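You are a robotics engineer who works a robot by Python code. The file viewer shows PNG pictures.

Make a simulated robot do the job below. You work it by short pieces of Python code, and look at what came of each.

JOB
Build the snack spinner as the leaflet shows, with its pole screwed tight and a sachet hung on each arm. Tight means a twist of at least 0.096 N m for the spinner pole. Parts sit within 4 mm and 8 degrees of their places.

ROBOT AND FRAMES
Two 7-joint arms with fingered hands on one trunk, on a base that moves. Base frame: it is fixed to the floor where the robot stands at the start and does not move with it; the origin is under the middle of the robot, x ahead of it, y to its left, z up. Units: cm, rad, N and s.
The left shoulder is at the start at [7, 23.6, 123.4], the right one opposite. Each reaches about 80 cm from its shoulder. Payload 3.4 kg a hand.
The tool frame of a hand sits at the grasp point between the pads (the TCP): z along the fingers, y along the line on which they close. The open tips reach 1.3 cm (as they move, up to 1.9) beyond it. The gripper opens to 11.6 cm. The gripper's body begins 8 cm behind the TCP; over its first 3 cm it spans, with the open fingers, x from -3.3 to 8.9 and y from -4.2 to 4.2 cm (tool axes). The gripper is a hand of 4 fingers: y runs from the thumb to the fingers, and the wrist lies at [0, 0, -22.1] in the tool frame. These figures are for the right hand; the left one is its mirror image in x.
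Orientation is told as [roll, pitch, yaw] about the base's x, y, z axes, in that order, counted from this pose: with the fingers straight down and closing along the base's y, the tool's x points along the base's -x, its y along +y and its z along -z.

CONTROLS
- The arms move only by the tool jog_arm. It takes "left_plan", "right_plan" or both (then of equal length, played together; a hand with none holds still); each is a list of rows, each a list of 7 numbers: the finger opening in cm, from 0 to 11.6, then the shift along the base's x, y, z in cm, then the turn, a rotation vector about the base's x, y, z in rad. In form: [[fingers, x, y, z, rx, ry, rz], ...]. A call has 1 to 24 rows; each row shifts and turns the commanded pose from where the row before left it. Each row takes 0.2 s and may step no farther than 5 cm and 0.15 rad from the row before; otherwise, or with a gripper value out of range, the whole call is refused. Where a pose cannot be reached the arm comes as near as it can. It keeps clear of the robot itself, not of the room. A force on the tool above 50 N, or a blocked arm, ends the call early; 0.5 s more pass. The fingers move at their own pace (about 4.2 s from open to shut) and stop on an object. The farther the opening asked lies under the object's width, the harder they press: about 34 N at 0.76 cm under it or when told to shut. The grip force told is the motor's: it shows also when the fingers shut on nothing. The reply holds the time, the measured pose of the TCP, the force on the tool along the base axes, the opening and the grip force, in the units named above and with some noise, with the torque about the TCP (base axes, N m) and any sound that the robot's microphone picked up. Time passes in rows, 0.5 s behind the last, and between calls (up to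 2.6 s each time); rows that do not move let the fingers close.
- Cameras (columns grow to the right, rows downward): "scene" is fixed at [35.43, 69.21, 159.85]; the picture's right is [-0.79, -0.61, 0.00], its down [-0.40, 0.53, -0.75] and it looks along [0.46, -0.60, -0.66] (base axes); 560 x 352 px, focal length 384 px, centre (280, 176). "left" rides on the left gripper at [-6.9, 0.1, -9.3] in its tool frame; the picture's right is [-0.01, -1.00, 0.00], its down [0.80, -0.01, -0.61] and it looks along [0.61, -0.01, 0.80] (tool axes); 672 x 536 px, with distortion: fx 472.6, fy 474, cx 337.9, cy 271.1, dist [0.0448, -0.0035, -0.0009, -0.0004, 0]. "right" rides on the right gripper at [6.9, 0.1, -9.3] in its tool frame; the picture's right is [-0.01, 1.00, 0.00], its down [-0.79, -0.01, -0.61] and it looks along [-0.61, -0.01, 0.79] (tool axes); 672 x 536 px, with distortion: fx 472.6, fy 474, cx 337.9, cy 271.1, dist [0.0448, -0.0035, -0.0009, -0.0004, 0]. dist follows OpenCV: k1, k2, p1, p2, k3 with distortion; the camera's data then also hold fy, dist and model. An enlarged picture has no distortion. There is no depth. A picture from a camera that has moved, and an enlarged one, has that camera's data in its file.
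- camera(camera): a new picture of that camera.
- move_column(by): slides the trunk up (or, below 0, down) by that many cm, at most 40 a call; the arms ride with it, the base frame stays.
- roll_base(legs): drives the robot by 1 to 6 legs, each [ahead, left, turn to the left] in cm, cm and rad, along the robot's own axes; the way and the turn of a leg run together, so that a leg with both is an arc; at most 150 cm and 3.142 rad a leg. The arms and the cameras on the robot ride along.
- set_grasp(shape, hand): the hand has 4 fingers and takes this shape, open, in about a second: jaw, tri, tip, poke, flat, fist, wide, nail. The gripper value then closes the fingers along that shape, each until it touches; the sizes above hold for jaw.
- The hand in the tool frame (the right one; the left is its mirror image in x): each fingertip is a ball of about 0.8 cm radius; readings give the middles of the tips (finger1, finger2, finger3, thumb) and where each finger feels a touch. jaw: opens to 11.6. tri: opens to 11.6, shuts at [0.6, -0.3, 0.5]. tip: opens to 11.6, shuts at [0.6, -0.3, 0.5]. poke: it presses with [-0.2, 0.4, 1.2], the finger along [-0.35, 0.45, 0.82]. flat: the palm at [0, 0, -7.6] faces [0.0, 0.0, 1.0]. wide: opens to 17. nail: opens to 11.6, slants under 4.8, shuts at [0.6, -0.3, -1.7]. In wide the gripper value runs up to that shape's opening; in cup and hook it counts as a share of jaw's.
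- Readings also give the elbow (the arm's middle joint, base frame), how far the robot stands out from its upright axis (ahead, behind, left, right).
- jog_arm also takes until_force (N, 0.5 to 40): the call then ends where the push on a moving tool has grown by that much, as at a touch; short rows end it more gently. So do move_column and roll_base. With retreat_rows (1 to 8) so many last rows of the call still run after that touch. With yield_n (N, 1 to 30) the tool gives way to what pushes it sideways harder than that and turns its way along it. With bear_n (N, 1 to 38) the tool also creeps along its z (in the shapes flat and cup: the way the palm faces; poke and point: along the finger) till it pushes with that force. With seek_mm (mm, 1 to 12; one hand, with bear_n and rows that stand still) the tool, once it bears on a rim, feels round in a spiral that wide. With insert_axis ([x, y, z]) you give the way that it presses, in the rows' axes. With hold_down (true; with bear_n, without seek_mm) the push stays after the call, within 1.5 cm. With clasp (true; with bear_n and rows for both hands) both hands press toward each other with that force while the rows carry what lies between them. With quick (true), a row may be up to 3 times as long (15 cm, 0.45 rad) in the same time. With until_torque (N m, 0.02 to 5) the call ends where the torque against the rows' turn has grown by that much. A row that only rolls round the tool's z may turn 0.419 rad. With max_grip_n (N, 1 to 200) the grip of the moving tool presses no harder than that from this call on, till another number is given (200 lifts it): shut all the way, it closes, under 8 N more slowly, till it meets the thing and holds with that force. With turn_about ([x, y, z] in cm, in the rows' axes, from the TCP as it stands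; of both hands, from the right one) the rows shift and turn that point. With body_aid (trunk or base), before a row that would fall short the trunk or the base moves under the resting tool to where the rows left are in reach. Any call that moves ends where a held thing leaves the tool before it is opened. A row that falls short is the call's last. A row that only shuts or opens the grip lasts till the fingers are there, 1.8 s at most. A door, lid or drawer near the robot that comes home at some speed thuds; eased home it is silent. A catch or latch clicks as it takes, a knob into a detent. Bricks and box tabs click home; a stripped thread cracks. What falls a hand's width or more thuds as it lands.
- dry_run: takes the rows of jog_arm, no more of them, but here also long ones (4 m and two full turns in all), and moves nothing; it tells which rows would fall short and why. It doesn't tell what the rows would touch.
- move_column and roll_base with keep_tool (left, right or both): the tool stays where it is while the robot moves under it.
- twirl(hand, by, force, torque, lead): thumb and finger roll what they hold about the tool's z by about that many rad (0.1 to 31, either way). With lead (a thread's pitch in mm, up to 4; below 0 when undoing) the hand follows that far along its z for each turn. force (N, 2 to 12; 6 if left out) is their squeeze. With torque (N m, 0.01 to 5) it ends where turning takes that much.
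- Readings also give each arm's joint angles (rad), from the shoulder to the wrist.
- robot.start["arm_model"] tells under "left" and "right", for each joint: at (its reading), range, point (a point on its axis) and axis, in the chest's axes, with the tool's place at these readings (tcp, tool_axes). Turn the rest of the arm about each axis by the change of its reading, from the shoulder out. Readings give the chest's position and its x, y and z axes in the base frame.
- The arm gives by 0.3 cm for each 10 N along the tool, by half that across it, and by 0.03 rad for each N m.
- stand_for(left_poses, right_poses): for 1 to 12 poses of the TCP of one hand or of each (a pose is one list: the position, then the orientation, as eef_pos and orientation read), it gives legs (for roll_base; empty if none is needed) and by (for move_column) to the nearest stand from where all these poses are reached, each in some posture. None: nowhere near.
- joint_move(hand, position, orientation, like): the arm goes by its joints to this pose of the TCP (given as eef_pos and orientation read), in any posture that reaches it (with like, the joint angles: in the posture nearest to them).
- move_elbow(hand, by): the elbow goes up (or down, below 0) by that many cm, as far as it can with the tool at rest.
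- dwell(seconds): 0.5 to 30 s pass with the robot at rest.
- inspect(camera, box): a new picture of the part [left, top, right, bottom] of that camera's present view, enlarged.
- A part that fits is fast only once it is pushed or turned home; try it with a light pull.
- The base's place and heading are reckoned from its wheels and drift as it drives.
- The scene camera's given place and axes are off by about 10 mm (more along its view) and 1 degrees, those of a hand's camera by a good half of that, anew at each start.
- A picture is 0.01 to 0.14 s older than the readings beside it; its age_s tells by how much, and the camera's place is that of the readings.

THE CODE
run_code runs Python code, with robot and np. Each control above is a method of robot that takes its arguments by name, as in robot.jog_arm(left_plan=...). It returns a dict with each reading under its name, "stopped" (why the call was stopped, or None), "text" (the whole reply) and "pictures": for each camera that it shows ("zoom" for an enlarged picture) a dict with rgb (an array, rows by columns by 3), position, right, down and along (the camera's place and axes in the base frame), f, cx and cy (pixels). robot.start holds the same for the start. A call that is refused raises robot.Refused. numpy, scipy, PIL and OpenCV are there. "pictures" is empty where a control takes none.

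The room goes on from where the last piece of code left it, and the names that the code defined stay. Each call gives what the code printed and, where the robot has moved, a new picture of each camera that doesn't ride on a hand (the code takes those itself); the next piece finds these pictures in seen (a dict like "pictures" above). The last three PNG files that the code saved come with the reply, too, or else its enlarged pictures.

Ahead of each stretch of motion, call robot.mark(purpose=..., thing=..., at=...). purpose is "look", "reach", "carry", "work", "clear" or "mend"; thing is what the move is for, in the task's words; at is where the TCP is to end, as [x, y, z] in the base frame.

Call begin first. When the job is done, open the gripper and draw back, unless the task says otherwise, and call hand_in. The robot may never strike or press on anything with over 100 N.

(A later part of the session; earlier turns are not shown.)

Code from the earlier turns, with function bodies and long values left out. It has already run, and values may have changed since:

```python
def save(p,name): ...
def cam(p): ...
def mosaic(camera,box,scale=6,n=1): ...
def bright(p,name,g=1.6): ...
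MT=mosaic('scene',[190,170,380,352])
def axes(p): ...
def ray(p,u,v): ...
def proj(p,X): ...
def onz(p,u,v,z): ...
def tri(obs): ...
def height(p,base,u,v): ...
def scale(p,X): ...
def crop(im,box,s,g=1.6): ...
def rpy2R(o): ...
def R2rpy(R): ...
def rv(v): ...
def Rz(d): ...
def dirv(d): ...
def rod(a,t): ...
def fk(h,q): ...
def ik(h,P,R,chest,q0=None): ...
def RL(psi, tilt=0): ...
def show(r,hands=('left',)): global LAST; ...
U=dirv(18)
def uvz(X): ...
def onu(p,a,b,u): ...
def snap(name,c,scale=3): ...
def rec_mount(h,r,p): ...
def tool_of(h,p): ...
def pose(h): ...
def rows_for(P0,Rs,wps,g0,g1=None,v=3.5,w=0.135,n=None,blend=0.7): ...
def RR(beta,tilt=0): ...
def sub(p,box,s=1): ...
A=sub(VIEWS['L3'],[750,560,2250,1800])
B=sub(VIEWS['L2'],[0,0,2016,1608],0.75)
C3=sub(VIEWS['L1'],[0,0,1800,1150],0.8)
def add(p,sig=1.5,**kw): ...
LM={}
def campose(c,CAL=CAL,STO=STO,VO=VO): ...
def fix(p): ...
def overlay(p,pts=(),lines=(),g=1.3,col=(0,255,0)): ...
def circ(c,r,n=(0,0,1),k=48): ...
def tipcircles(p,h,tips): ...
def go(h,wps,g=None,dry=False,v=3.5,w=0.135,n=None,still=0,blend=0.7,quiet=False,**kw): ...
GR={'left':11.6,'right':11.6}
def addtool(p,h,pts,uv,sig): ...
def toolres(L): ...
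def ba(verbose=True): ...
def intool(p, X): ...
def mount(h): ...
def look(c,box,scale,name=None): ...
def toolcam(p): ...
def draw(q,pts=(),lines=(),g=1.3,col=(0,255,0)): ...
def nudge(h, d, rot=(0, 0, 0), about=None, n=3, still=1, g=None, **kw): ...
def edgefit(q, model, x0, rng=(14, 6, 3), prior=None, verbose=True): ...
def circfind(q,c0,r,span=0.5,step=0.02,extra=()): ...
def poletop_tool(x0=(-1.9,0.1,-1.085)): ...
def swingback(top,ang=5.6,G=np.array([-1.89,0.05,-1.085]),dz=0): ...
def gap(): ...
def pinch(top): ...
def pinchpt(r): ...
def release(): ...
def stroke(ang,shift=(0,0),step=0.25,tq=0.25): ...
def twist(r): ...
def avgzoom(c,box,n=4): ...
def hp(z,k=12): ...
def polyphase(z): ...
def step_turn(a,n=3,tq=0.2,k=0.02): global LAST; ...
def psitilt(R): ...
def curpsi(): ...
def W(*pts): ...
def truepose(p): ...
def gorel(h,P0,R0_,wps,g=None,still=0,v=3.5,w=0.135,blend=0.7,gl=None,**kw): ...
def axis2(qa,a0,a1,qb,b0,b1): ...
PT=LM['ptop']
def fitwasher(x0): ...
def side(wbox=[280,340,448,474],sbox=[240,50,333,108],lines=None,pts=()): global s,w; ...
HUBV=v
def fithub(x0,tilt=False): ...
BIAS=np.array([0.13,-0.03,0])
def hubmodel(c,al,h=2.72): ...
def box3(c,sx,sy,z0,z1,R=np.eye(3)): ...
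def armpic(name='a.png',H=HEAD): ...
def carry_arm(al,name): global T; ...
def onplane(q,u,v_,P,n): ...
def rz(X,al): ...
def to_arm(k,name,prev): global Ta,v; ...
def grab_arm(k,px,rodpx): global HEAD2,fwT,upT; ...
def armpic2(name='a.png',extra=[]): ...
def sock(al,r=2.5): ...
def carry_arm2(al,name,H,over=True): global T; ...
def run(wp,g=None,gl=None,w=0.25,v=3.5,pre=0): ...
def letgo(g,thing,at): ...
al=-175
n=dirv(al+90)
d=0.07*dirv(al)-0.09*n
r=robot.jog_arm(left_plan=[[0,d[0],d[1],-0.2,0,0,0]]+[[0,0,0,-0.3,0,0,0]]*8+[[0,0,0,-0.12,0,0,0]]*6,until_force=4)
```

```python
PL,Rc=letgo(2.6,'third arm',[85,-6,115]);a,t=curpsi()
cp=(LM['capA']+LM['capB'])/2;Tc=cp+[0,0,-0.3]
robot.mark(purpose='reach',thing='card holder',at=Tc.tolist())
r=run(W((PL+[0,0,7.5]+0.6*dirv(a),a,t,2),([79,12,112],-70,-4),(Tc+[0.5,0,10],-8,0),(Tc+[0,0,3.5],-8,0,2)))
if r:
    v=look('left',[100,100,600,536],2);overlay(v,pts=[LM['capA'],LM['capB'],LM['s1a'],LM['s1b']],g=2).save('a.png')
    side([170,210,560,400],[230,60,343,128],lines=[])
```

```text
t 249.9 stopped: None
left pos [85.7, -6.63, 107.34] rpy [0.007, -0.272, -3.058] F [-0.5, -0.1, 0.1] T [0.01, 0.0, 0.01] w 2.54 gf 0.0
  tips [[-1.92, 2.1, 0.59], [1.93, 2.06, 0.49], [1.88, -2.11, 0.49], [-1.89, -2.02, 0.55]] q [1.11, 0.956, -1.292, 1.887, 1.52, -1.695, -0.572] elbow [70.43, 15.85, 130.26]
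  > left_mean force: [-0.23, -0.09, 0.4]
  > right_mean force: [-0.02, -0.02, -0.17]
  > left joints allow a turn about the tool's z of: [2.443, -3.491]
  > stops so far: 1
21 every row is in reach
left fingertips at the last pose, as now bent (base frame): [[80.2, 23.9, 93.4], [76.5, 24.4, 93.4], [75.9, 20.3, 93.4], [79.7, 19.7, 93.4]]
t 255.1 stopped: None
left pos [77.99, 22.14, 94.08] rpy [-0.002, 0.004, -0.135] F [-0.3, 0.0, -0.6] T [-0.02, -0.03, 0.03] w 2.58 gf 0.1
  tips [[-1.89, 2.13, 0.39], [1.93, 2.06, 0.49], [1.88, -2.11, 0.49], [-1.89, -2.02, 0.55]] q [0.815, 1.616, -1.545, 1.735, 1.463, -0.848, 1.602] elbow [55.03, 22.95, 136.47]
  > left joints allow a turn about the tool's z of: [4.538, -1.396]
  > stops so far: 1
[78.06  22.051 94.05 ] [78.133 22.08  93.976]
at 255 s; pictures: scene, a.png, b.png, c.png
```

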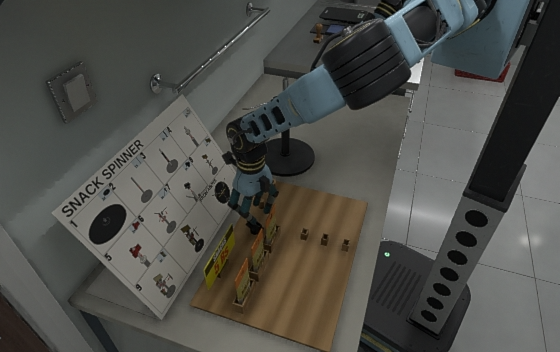

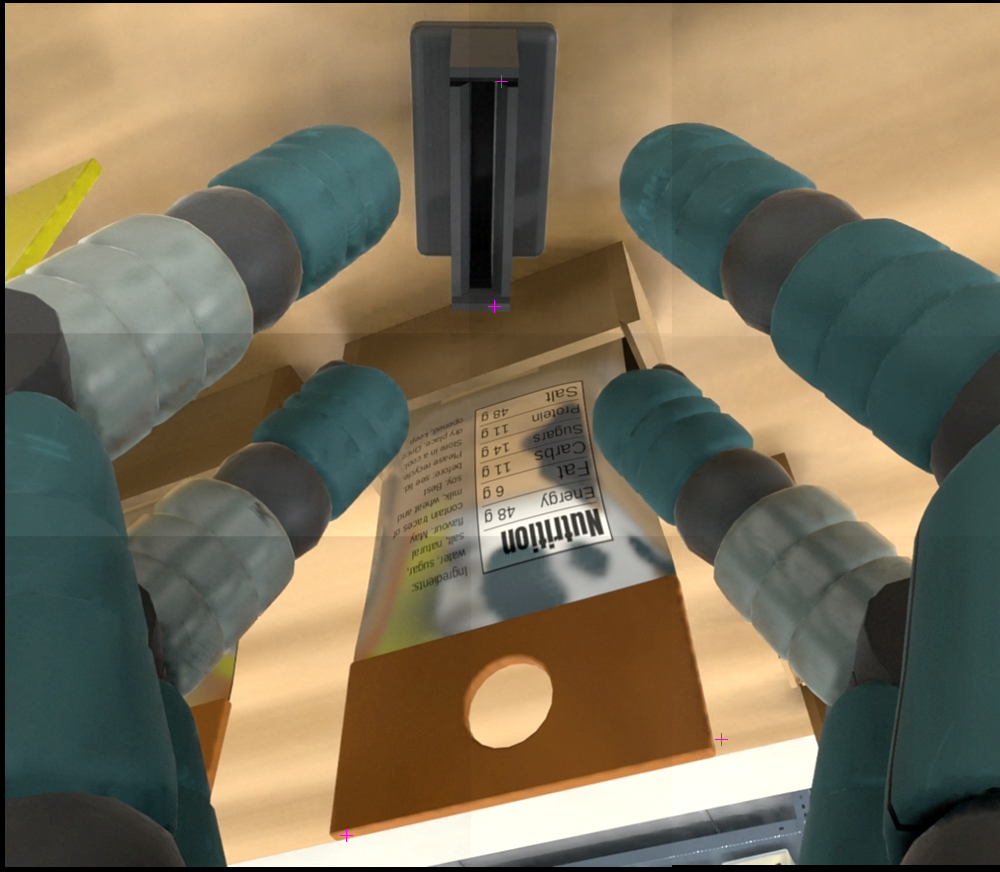

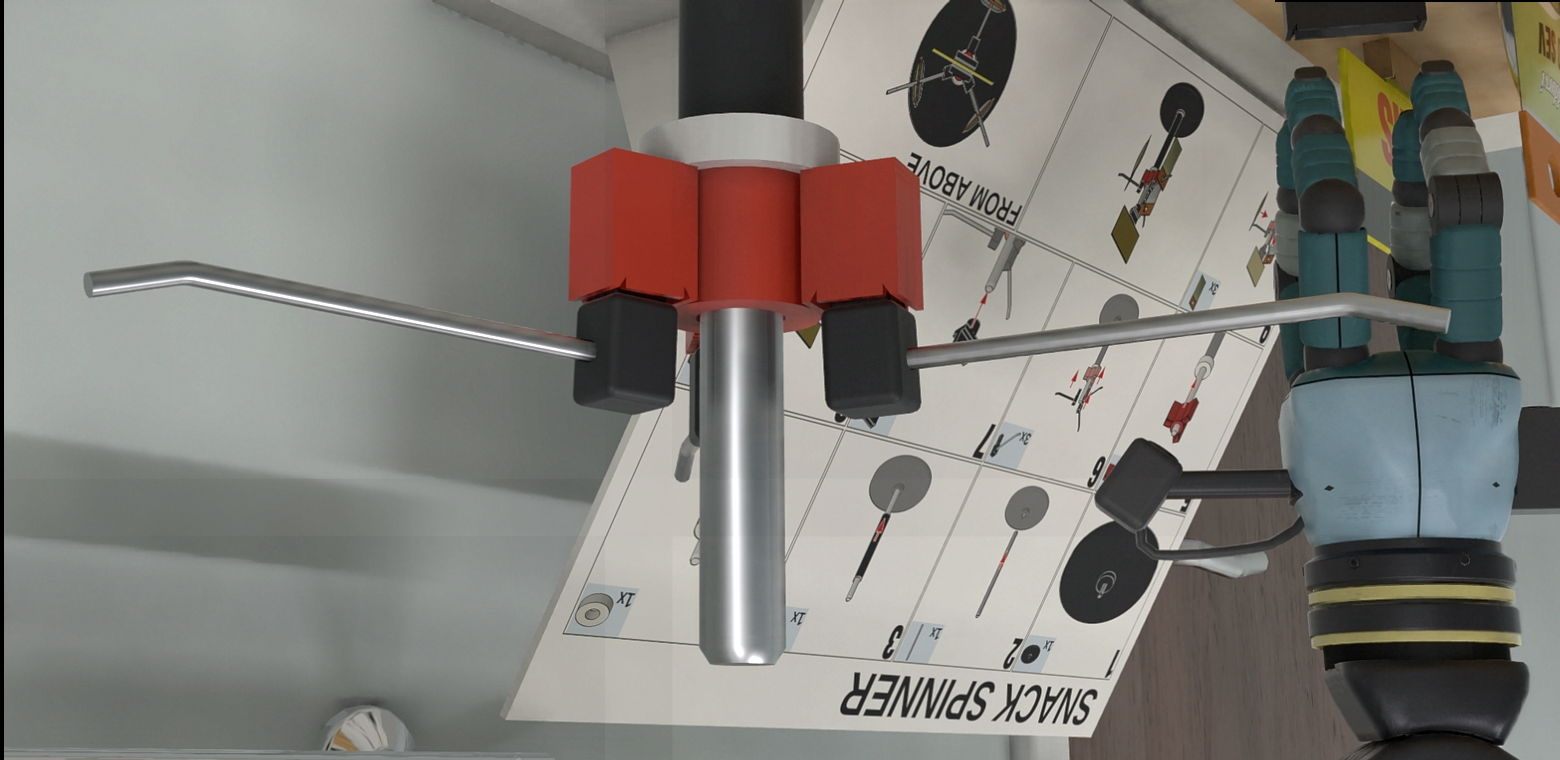

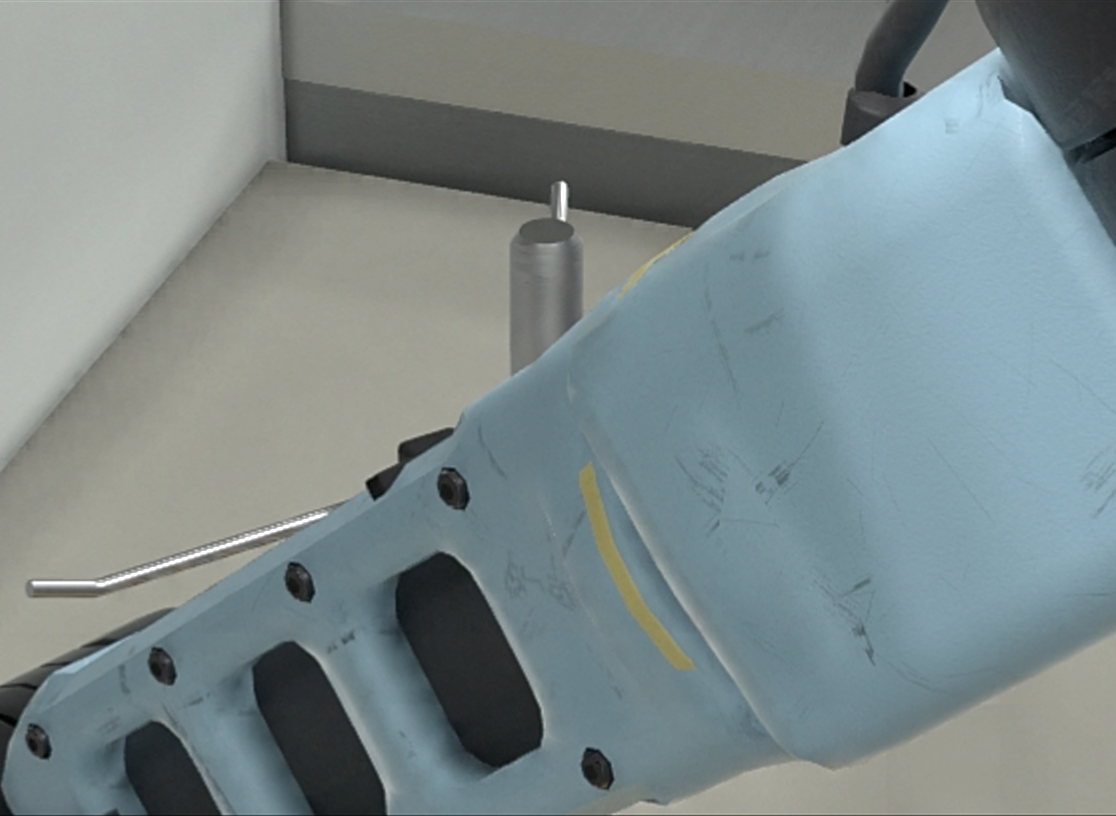

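```python
q=toolcam(v);z0=intool(v,cp)[2];cs=np.array([onz(q,*p,z0) for p in [(450,68),(519,68),(452,310),(510,311)]]);print(cs)
cc=cs.mean(0);dx=(cs[2]+cs[3]-cs[0]-cs[1]);ye=np.arctan2(dx[1],dx[0]);print(cc,ye);CL=np.linalg.norm(dx)/2
# sachet header measured from this close view
P0=(LM['s1a']+LM['s1b'])/2;fv=fix(v)
print([uvz(onplane(fv,*p,P0,U)).round(2).tolist() for p in [(715,752),(331,835),(678,575),(352,661),(508,702),(466,712),(552,692),(515,655),(502,748)]])
PL,Rc=pose('left');CAP=np.array([0,0,-0.32])
r=nudge('left',Rc@(cc-CAP),[0,0,-ye],n=5,still=0,g=2.2)
def cappic(C=CAP,name='a.png',extra=[],box=[182,130,518,398]):
    z=avgzoom('left',box,1);q=toolcam(z);draw(q,lines=box3(C,CL,1.0,0,0)+extra,g=2).save(name);return q
q=cappic()
```

```text
[[-2.211  0.759  3.273]
 [-2.221 -0.213  3.273]
 [ 1.96   0.758  3.273]
 [ 1.97  -0.214  3.273]]
[-0.125  0.273  3.273] -0.00022292900201315792
[[76.18, -3.78, 97.35], [76.18, 1.84, 97.25], [76.18, -3.79, 94.56], [76.18, 1.84, 94.42], [76.18, -0.96, 95.91], [76.18, -0.28, 95.89], [76.18, -1.65, 95.93], [76.18, -1.1, 95.16], [76.18, -0.85, 96.59]]
t 256.6 stopped: None
left pos [78.08, 22.34, 90.32] rpy [-0.002, 0.002, -0.135] F [-0.3, -0.4, 0.3] T [0.01, -0.01, 0.0] w 2.28 gf 0.1
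  tips [[-1.81, 1.96, 0.57], [1.86, 1.88, 0.4], [1.85, -1.87, 0.38], [-1.89, -1.9, 0.38]] q [0.768, 1.517, -1.573, 1.618, 1.464, -0.773, 1.588] elbow [56.94, 22.5, 134.62]
  > left joints allow a turn about the tool's z of: [4.538, -1.396]
  > stops so far: 1
  now [78.331 22.296 90.296]
at 257 s; pictures: scene, a.png
```

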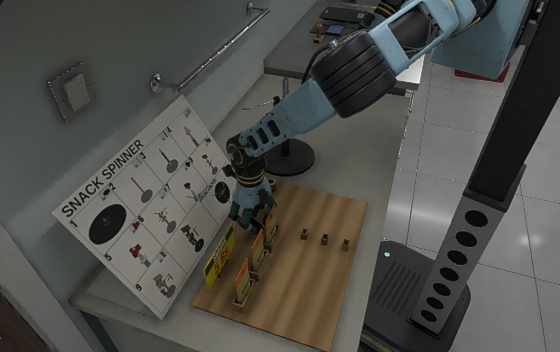

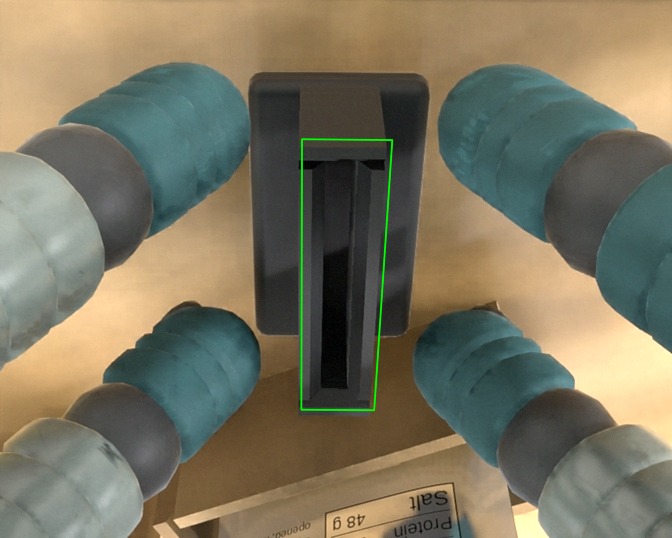

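```python
r=robot.jog_arm(left_plan=[[0,0,0,0,0,0,0]]*3,max_grip_n=16);GR['left']=0;show(r)
robot.mark(purpose='carry',thing='card holder',at=[PT[0],PT[1],114])
r=robot.jog_arm(left_plan=[[0,0,0,a,0,0,0] for a in (0.5,0.9,1.3,1.6)]);show(r);pose('left');q=cappic()
pose('right');w=look('right',[450,150,570,290],4);bright(w,'b.png',2)
```

```text
t 258.1 stopped: None
left pos [78.05, 22.31, 90.32] rpy [-0.002, 0.002, -0.135] F [0.7, 0.2, 0.4] T [0.0, -0.02, 0.01] w 0.67 gf 15.7
  tips [[-1.91, 1.12, 0.42], [1.9, 0.82, 0.48], [1.97, -1.11, 0.34], [-1.95, -0.92, 0.34]] q [0.768, 1.517, -1.573, 1.62, 1.463, -0.773, 1.59] elbow [56.94, 22.5, 134.62]
  > left_mean force: [0.02, 0.09, 0.1]
  > left_touch: [[-1.84, 0.6, 0.33], [1.78, 0.43, 0.42], [1.92, -0.55, 0.44], [-1.88, -0.44, 0.4]]
  > right_mean force: [0.27, -0.07, -0.06]
  > left joints allow a turn about the tool's z of: [4.538, -1.396]
  > stops so far: 1
t 259.4 stopped: None
left pos [78.26, 22.4, 94.65] rpy [0.0, 0.002, -0.135] F [-0.8, 0.1, -0.2] T [-0.05, -0.02, 0.0] w 0.74 gf 16.0
  tips [[-1.91, 1.12, 0.42], [1.9, 0.82, 0.48], [1.97, -1.11, 0.34], [-1.95, -0.92, 0.34]] q [0.805, 1.623, -1.515, 1.737, 1.473, -0.866, 1.592] elbow [54.68, 22.78, 136.89]
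  > left_touch: [[-1.92, 0.67, 0.46], [1.81, 0.43, 0.38], [1.91, -0.61, 0.47], [-1.88, -0.43, 0.46]]
  > left joints allow a turn about the tool's z of: [4.538, -1.396]
  > stops so far: 1
at 259 s; pictures: scene, a.png, b.png
```

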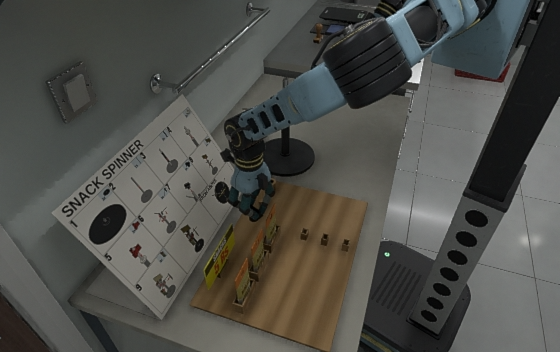

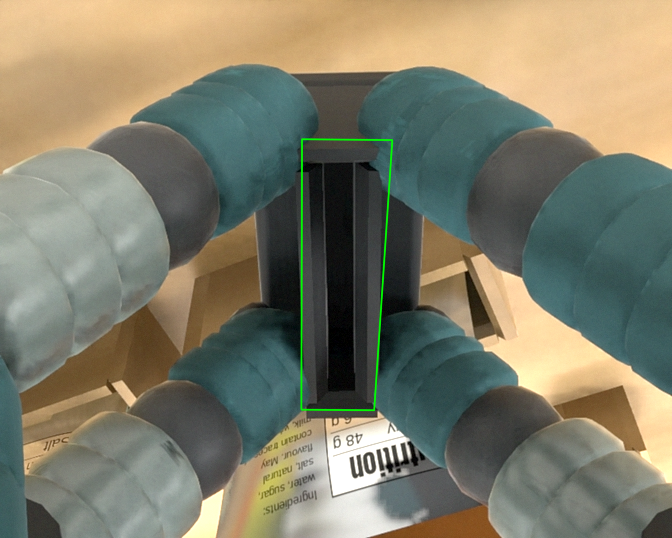

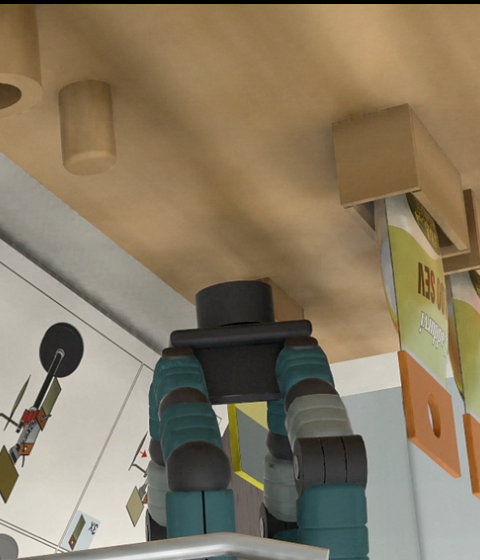

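```python
PL,Rc=pose('left');a,t=curpsi();CB=np.array([0.04,0.02,3.68]);R=RL(-87.5);T=PT+BIAS*0.7+[0,0,0.6]-R@CB
r=run(W((PL+[0.5,-0.5,12],a-20,0),(T+[-5,9,2],-78,0),(T+[0,0,1.3],-87.5,0,2.5),(T,-87.5,0,0.8)),w=0.148)
q=cappic(extra=[circ(CB+[0,0,0.6+6.55],1.543),circ(CB+[0,0,0.6+24],1.6),circ(CB,1.15)],box=[182,0,518,268])
side([280,330,448,464])
```

```text
18 every row is in reach
left fingertips at the last pose, as now bent (base frame): [[90.8, -8.0, 115.8], [90.4, -4.2, 115.8], [88.4, -4.3, 115.8], [88.8, -8.0, 115.8]]
t 263.4 stopped: None
left pos [89.54, -6.19, 116.19] rpy [0.006, 0.002, -1.525] F [0.2, -0.4, 0.1] T [0.0, 0.0, -0.01] w 0.75 gf 15.8
  tips [[-1.91, 1.12, 0.42], [1.9, 0.82, 0.48], [1.97, -1.11, 0.34], [-1.95, -0.92, 0.34]] q [1.237, 0.998, -1.155, 2.025, 1.461, -1.766, 1.026] elbow [70.27, 16.88, 132.91]
  > left_touch: [[-1.91, 0.62, 0.44], [1.83, 0.41, 0.34], [1.87, -0.59, 0.36], [-1.96, -0.38, 0.44]]
  > left joints allow a turn about the tool's z of: [4.014, -1.92]
  > stops so far: 1
[ 89.437  -6.237 116.272] [ 89.793  -6.224 116.251]
at 263 s; pictures: scene, a.png, b.png, c.png
```

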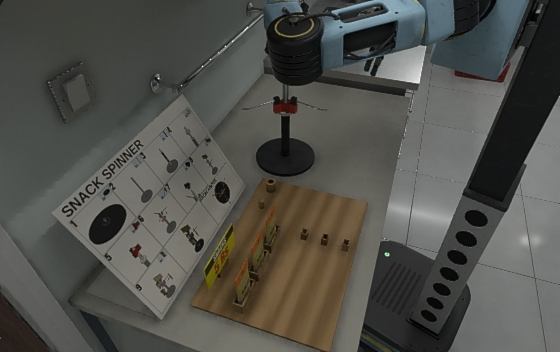

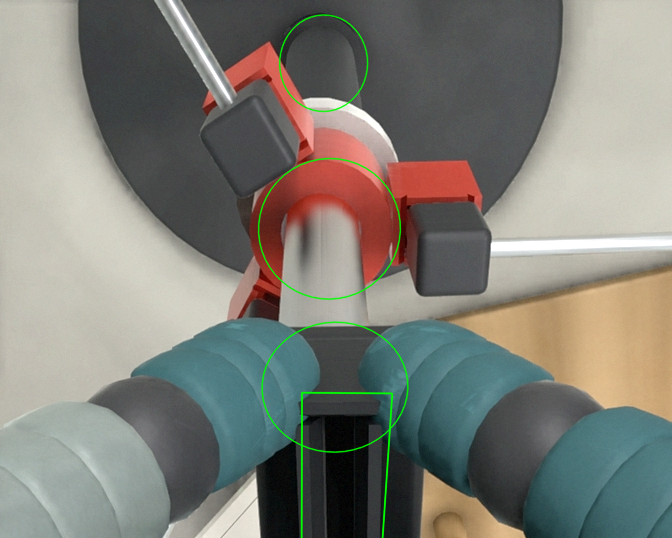

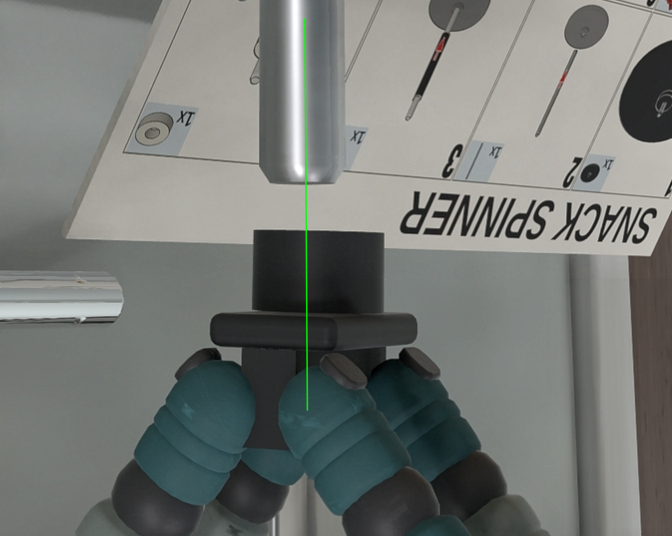

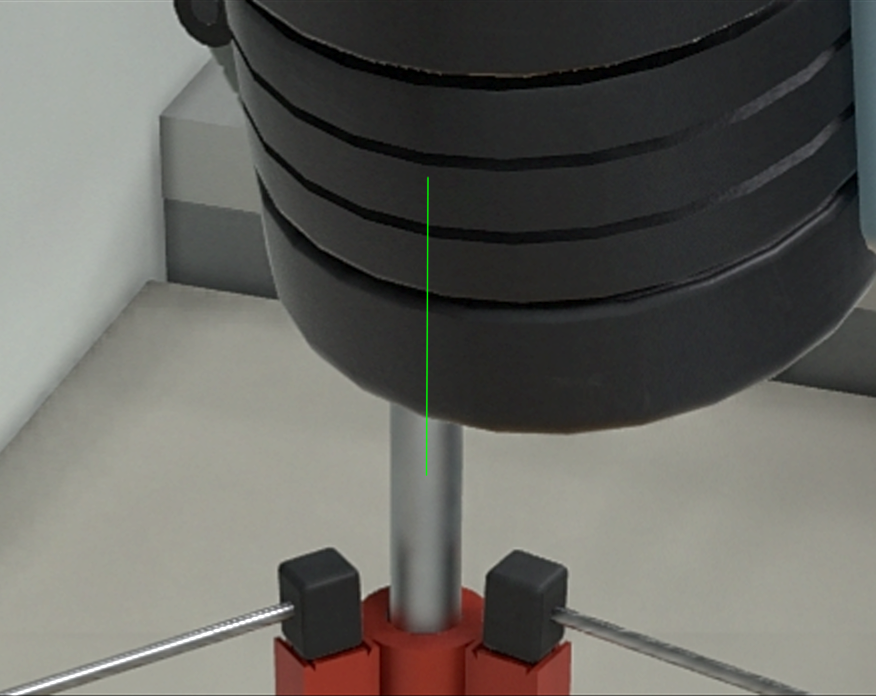

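```python
r=nudge('left',[0.28,-0.03,-0.55],n=2,still=1)
q=cappic(extra=[circ(CB+[0,0,0.3+6.55],1.543),circ(CB+[0,0,0.3+24],1.6),circ(CB+[0,0,0.3+9],2)],box=[182,0,518,268])
pose('right');w=look('right',[280,330,448,464],4);overlay(w,g=1.6).save('b.png')
```

```text
t 264.8 stopped: None
left pos [89.82, -6.13, 115.73] rpy [0.006, 0.0, -1.524] F [0.2, 0.4, -0.5] T [0.01, 0.0, 0.0] w 0.66 gf 15.8
  tips [[-1.88, 0.96, 0.47], [1.9, 0.82, 0.48], [1.97, -1.11, 0.34], [-1.91, -1.0, 0.42]] q [1.227, 1.0, -1.161, 2.016, 1.449, -1.752, 1.018] elbow [70.49, 17.11, 132.65]
  > left_touch: [[-1.94, 0.55, 0.35], [1.74, 0.42, 0.39], [1.99, -0.58, 0.47], [-1.94, -0.54, 0.38]]
  > left joints allow a turn about the tool's z of: [4.014, -1.92]
  > stops so far: 1
  now [ 89.733  -6.157 115.684]
at 265 s; pictures: scene, a.png, b.png
```

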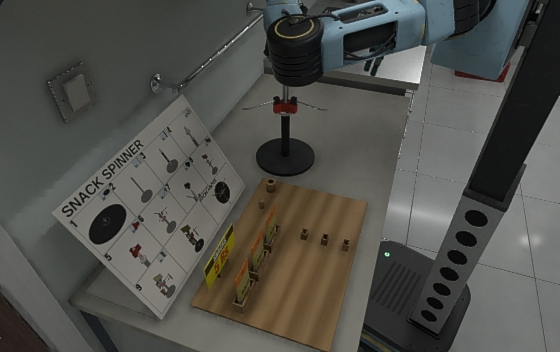

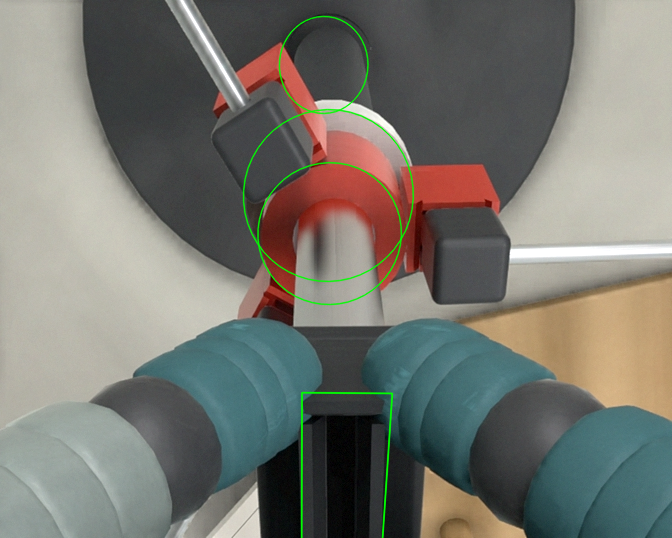

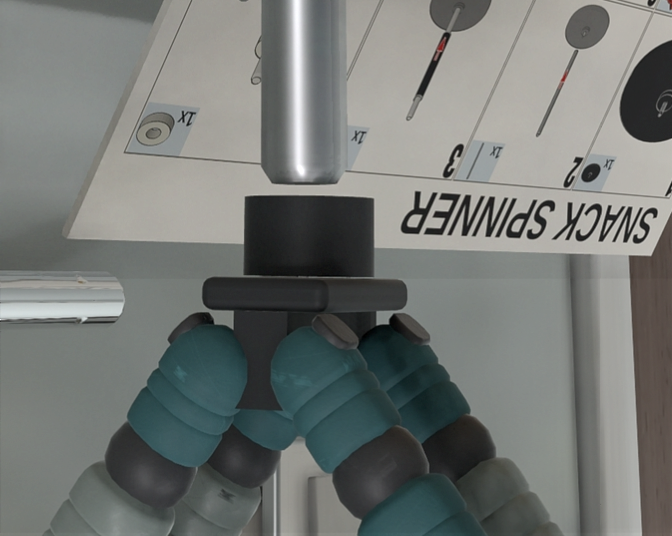

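```python
r=robot.jog_arm(left_plan=[[0,0.06,-0.04,-0.15,0,0,0]]+[[0,0,0,-0.2,0,0,0]]*6+[[0,0,0,-0.12,0,0,0]]*7,until_force=6);show(r);print(pose('left')[0])
pose('right');w=look('right',[280,330,448,464],4);overlay(w,pts=[PT],g=1.6).save('b.png');q=cappic(box=[182,130,518,398])
```

```text
t 266.2 stopped: stopped in row 5 (left hand): the force on the tool changed by as much as was asked; the commanded pose now lies on the row's line, as far along as the tool got
left pos [89.88, -6.21, 115.29] rpy [0.006, 0.0, -1.524] F [1.0, -1.6, 0.2] T [-0.04, -0.04, -0.03] w 0.69 gf 16.7
  tips [[-1.88, 0.96, 0.47], [1.9, 0.82, 0.48], [1.97, -1.11, 0.34], [-1.91, -1.0, 0.42]] q [1.22, 0.997, -1.162, 2.011, 1.442, -1.747, 1.014] elbow [70.33, 16.93, 132.73]
  > left_touch: [[-1.87, 0.48, 0.45], [1.75, 0.41, 0.32], [1.89, -0.63, 0.3], [-1.81, -0.49, 0.43]]
  > left joints allow a turn about the tool's z of: [4.014, -1.92]
  > stops so far: 1
  > stopped in row 5 (left hand): the force on the tool changed by as much as was asked; the commanded pose now lies on the row's line, as far along as the tool got
[ 89.997  -6.179 115.417]
at 266 s; pictures: scene, b.png, a.png
```

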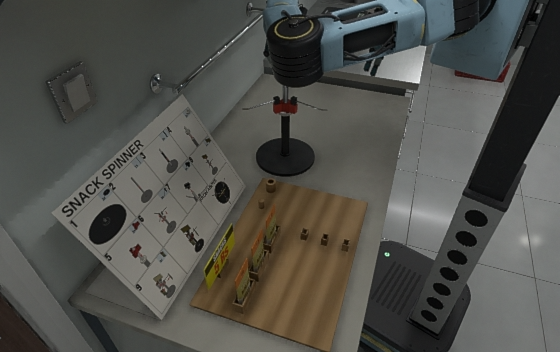

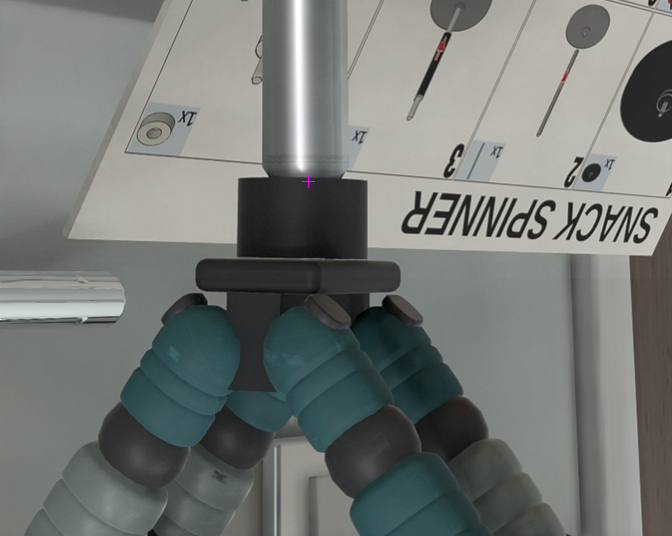

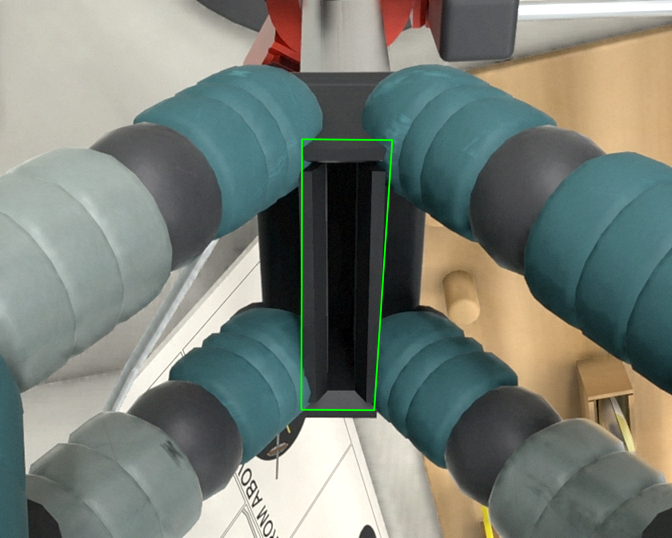

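```python
r=robot.jog_arm(left_plan=[[0,-0.04,-0.15,0,0,0,0]]+[[0,0,0,-0.15,0,0,0]]*12,until_force=6);show(r);print(pose('left')[0])
pose('right');w=look('right',[280,330,448,464],4);overlay(w,pts=[PT],g=1.6).save('b.png');q=cappic(extra=[circ(CB+[0,0,6.3],1.543)],box=[182,0,518,268])
```

```text
t 269.5 stopped: stopped in row 13 (left hand): the force on the tool changed by as much as was asked; the commanded pose now lies on the row's line, as far along as the tool got
left pos [89.77, -6.35, 113.95] rpy [0.006, 0.0, -1.525] F [-1.8, -2.0, 1.7] T [-0.03, 0.03, 0.02] w 0.7 gf 15.6
  tips [[-1.88, 0.96, 0.47], [1.9, 0.82, 0.48], [1.97, -1.11, 0.34], [-1.91, -1.0, 0.42]] q [1.192, 0.995, -1.176, 2.011, 1.412, -1.719, 1.014] elbow [70.2, 17.04, 132.0]
  > left_touch: [[-1.96, 0.45, 0.44], [1.8, 0.46, 0.39], [1.87, -0.64, 0.42], [-1.92, -0.41, 0.39]]
  > left joints allow a turn about the tool's z of: [4.014, -1.92]
  > heard: snap
  > stops so far: 1
  > stopped in row 13 (left hand): the force on the tool changed by as much as was asked; the commanded pose now lies on the row's line, as far along as the tool got
[ 89.728  -6.369 113.963]
at 270 s; pictures: scene, b.png, a.png
```

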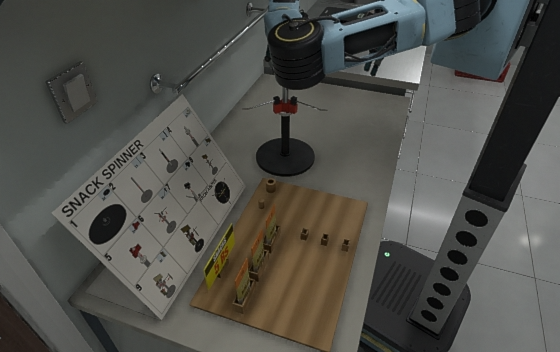

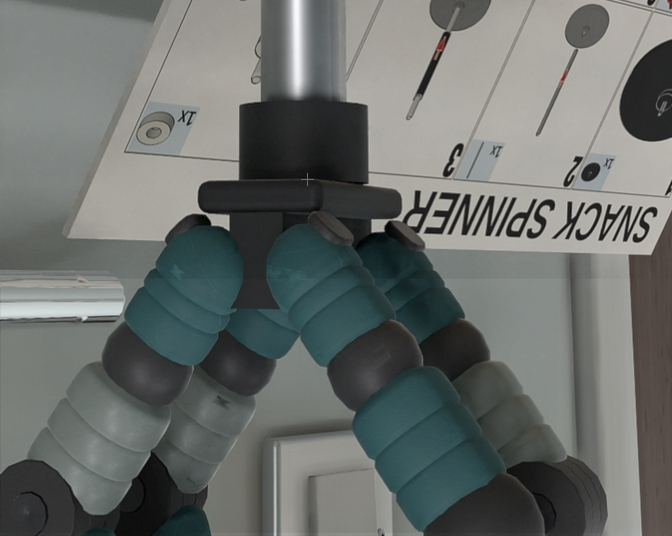

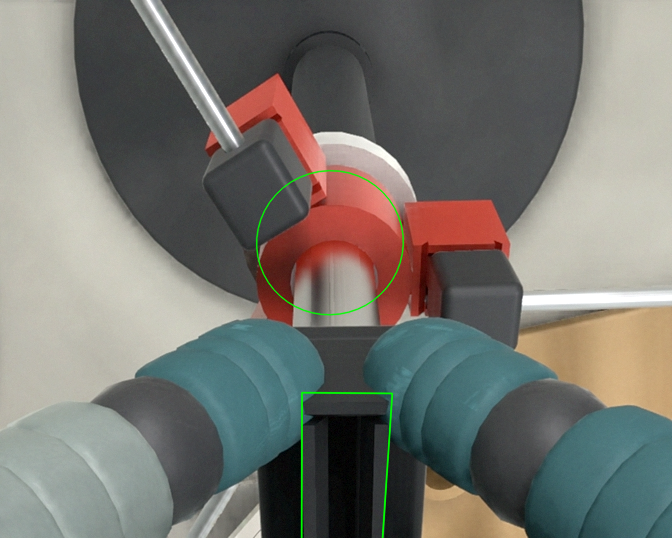

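```python
robot.mark(purpose='work',thing='card holder',at=[89.7,-6.4,114.1])
r=robot.jog_arm(left_plan=[[0,-0.02,-0.02,0.07,0,0,0]]*4,until_force=4.5);show(r)
pose('right');w=look('right',[280,330,448,464],4);overlay(w,pts=[PT],g=1.6).save('b.png')
z=avgzoom('right',[305,240,417,330],3);bright(z,'c.png',2.5)
k1,k2=LM['k1'],LM['k2'];print(k1,k2,np.linalg.norm(k2-k1),np.degrees(np.arctan2(*(k1-k2)[1::-1])))
b1=tri([(fix(MT),270,443),(fix(A),251,569),(fix(B),424,395),(fix(C3),236,58)]);b2=tri([(fix(MT),116,713),(fix(A),138,836)]);print(b1,uvz(b1[0]),uvz(k1),uvz(k2))
```

```text
t 271.2 stopped: stopped in row 4 (left hand): the force on the tool changed by as much as was asked; the commanded pose now lies on the row's line, as far along as the tool got
left pos [89.76, -6.35, 113.98] rpy [0.006, 0.0, -1.524] F [-0.5, -0.6, -2.1] T [-0.07, 0.0, 0.04] w 0.7 gf 15.6
  tips [[-1.88, 0.96, 0.47], [1.9, 0.82, 0.48], [1.97, -1.11, 0.34], [-1.91, -1.0, 0.42]] q [1.192, 0.997, -1.173, 2.016, 1.414, -1.719, 1.018] elbow [70.06, 17.34, 132.28]
  > left_touch: [[-1.86, 0.47, 0.37], [1.82, 0.46, 0.36], [1.86, -0.63, 0.39], [-1.88, -0.48, 0.39]]
  > left joints allow a turn about the tool's z of: [4.014, -1.92]
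  > stops so far: 1
  > stopped in row 4 (left hand): the force on the tool changed by as much as was asked; the commanded pose now lies on the row's line, as far along as the tool got
[78.598 28.998 95.419] [74.75  41.282 95.427] 12.872875217538395 -72.61110202350552
(array([78.554, 29.099, 88.339]), [0.059, 0.028, 0.076, 0.066]) [83.702  3.4   88.339] [83.712  3.291 95.419] [83.849 16.163 95.427]
at 271 s; pictures: scene, b.png, c.png
```

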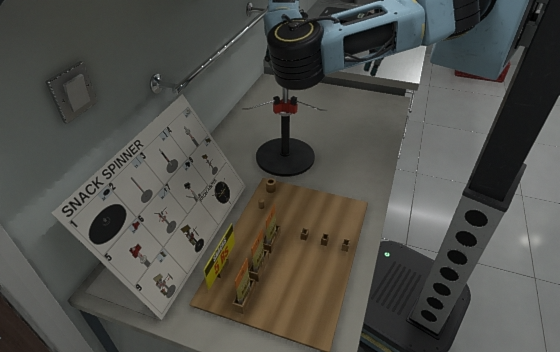

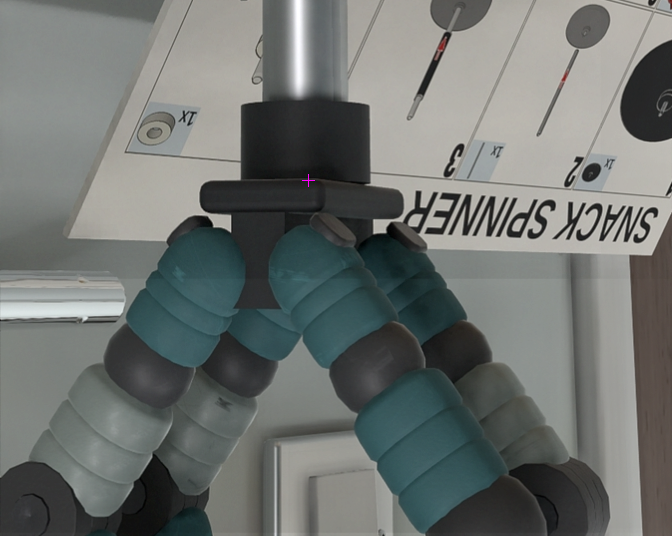

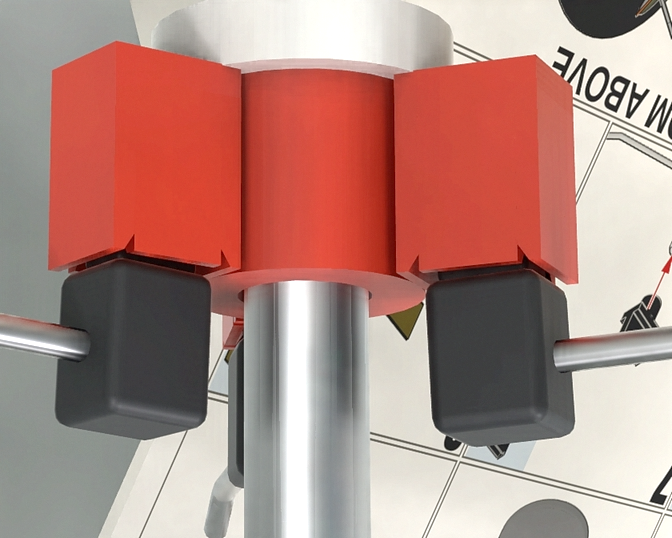

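```python
q=toolcam(HUBV);zt=3.845
for dz in (0.2,0.3): print('socket depth',height(q,onz(q,742.5,293,zt+dz),738,245.5)[2]-zt)
PL,Rc=letgo(2.6,'card holder',[89.7,-6.3,118]);a,t=curpsi()
kc=(k1+k2)/2;Tk=kc+[0,0,-1.4]
robot.mark(purpose='reach',thing='card',at=Tk.tolist())
r=run(W((PL+[0,0,3.5],a,0,1.5),([80,20,113],-76,0),(Tk+[0,0,10],-72.6,0),(Tk+[0,0,4.2],-72.6,0,2)),w=0.148)
if r:
    v=look('left',[100,0,600,536],2);overlay(v,pts=[k1,k2,LM['s3a'],LM['s3b'],LM['cC']],g=1.4).save('a.png')
    side([280,330,448,464],[230,50,343,128],lines=box3(PT+[0,0,2.35],4.18,1,0,0,Rz(-86)))
```

```text
socket depth 2.2176059879767362
socket depth 2.332319956661046
t 272.2 stopped: None
left pos [89.9, -6.35, 114.15] rpy [0.006, 0.0, -1.524] F [-0.5, -1.0, -0.1] T [-0.02, -0.02, 0.02] w 2.72 gf 0.1
  tips [[-1.84, 2.08, 0.62], [1.9, 2.08, 0.42], [1.92, -2.19, 0.38], [-1.99, -2.11, 0.39]] q [1.194, 0.995, -1.173, 2.016, 1.414, -1.723, 1.018] elbow [70.23, 17.16, 132.24]
  > left_mean force: [0.07, -0.43, -1.0]
  > right_mean force: [-0.1, -0.04, 0.02]
  > left joints allow a turn about the tool's z of: [4.014, -1.92]
  > stops so far: 1
20 every row is in reach
left fingertips at the last pose, as now bent (base frame): [[79.4, 33.9, 97.6], [78.3, 37.5, 97.7], [74.2, 36.3, 97.7], [75.4, 32.7, 97.7]]
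t 277.1 stopped: None
left pos [76.9, 35.21, 98.1] rpy [0.001, -0.002, -1.27] F [0.5, 0.3, -0.2] T [0.01, -0.01, 0.01] w 2.76 gf 0.1
  tips [[-1.84, 2.08, 0.62], [1.9, 2.08, 0.42], [1.92, -2.19, 0.38], [-1.99, -2.11, 0.39]] q [0.867, 1.663, -1.517, 1.346, 1.81, -0.956, -0.086] elbow [54.32, 22.73, 137.14]
  > left joints allow a turn about the tool's z of: [2.793, -2.967]
  > stops so far: 1
[76.917 35.174 98.109] [76.674 35.14  98.223]
at 277 s; pictures: scene, a.png, b.png, c.png
```

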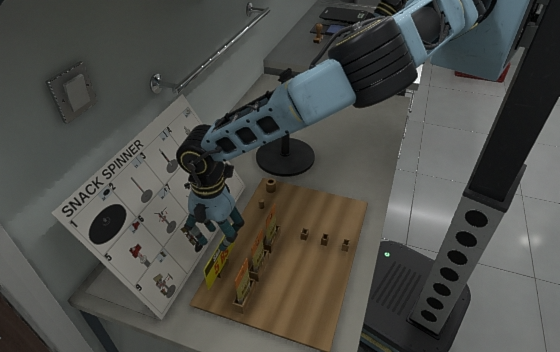

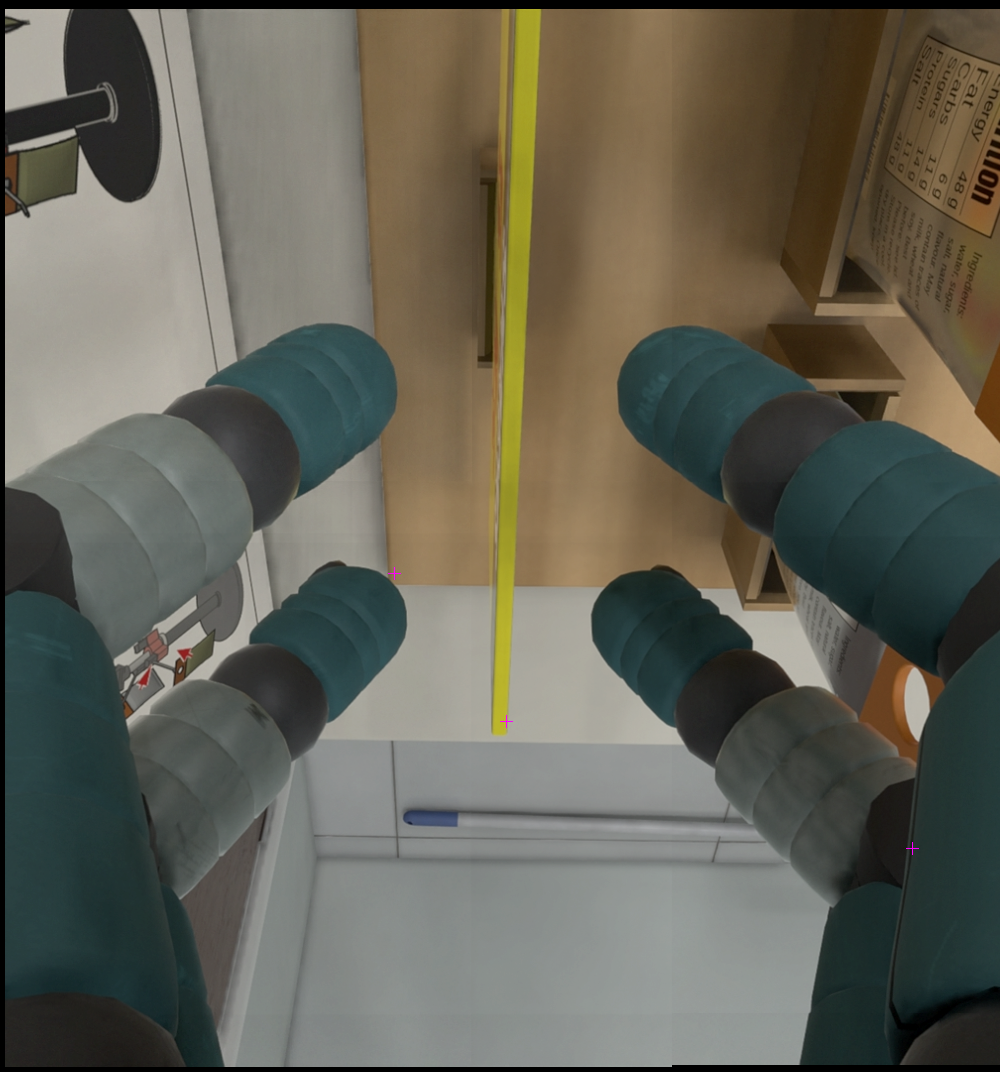

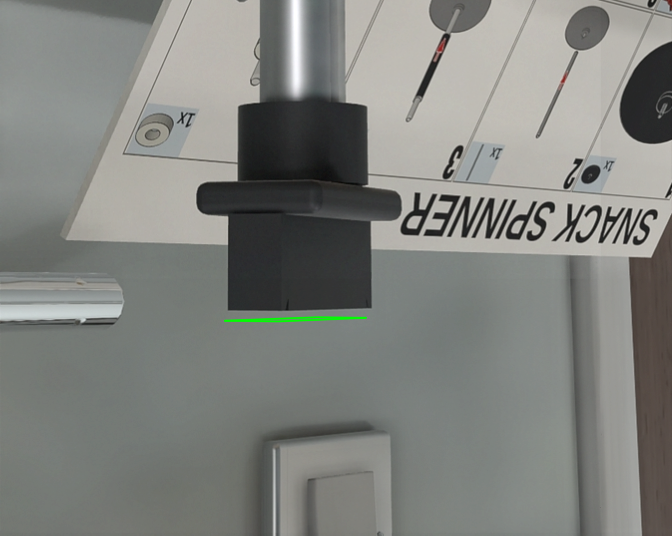

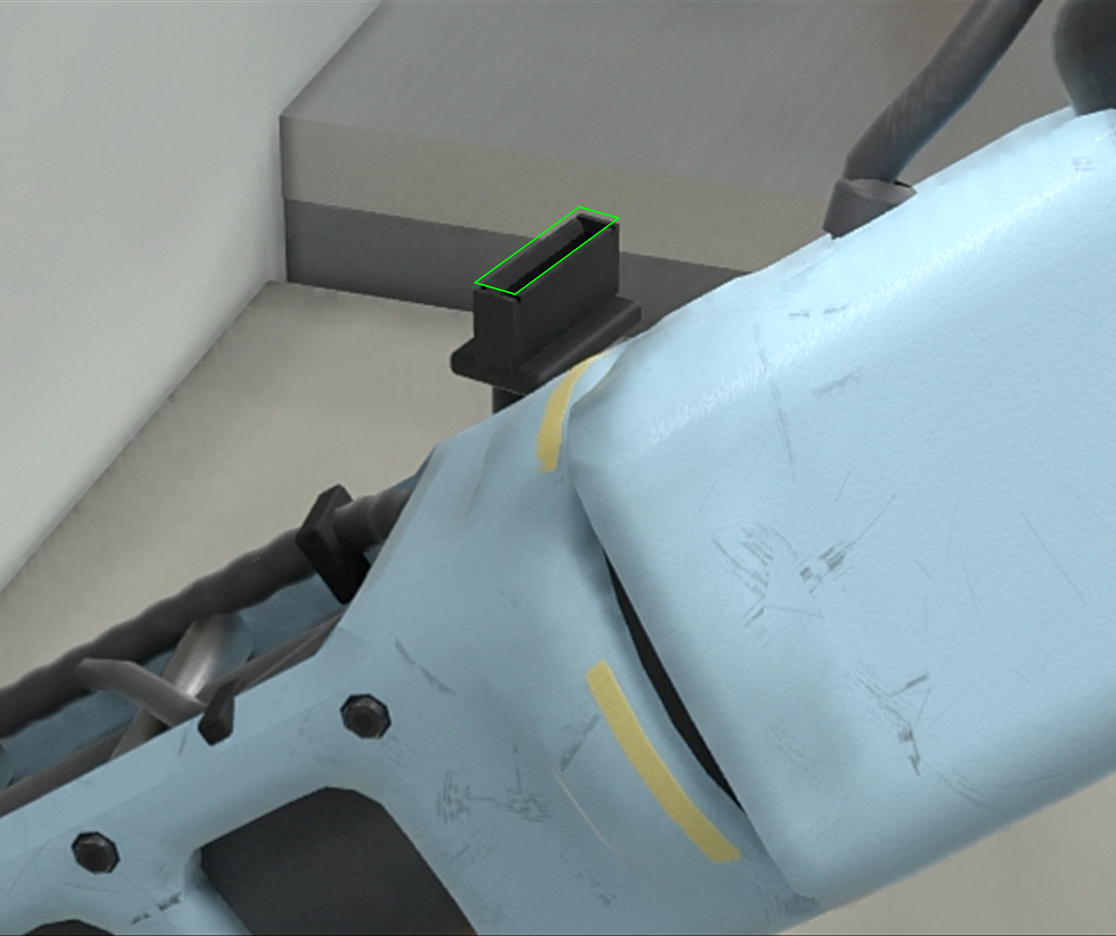

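```python
q=toolcam(v);z0=intool(v,kc)[2];f_=onz(q,499.5,735,z0);n_=onz(q,528.5,12,z0);dx=(f_-n_)/np.linalg.norm(f_-n_);cc=f_-dx*6.44
hz=intool(v,np.r_[kc[:2],88.3])[2];print(f_,n_,cc,'holder ends',onz(q,490,170,hz),onz(q,488,367,hz),'thick',24*scale(q,n_))
hm=(onz(q,490,170,hz)+onz(q,488,367,hz))/2;cc[0]=(cc[0]+hm[0])/2
PL,Rc=pose('left');CARD=np.array([0,0,-2.2])
r=nudge('left',Rc@(cc-CARD),[0,0,-np.arctan2(dx[1],dx[0])],n=5,still=0,g=1.8)
def cardpic(C=CARD,name='a.png',extra=[]):
    z=look('left',[250,0,450,536],2);q=toolcam(z);draw(q,lines=box3(C,12.88,0.3,0,0)+extra,g=1.4).save(name);return q
q=cardpic(extra=box3(CARD+[0,0,7.1],4.18,1,0,0))
```

```text
[ 6.879 -0.144  2.685] [-5.476 -0.184  2.685] [ 0.439 -0.165  2.685] holder ends [-1.715  0.123  9.808] [2.602 0.092 9.808] thick 0.27614060743967944
t 278.7 stopped: None
left pos [76.68, 35.54, 93.27] rpy [0.001, -0.002, -1.27] F [0.2, -0.1, -0.4] T [-0.01, -0.02, 0.0] w 1.71 gf 0.0
  tips [[-1.88, 1.68, 0.52], [1.87, 1.7, 0.53], [1.94, -1.63, 0.46], [-1.82, -1.75, 0.45]] q [0.799, 1.545, -1.573, 1.21, 1.883, -0.848, -0.148] elbow [56.65, 22.67, 134.63]
  > left joints allow a turn about the tool's z of: [2.793, -3.142]
  > stops so far: 1
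  now [76.535 35.401 93.16 ]
at 279 s; pictures: scene, a.png
```

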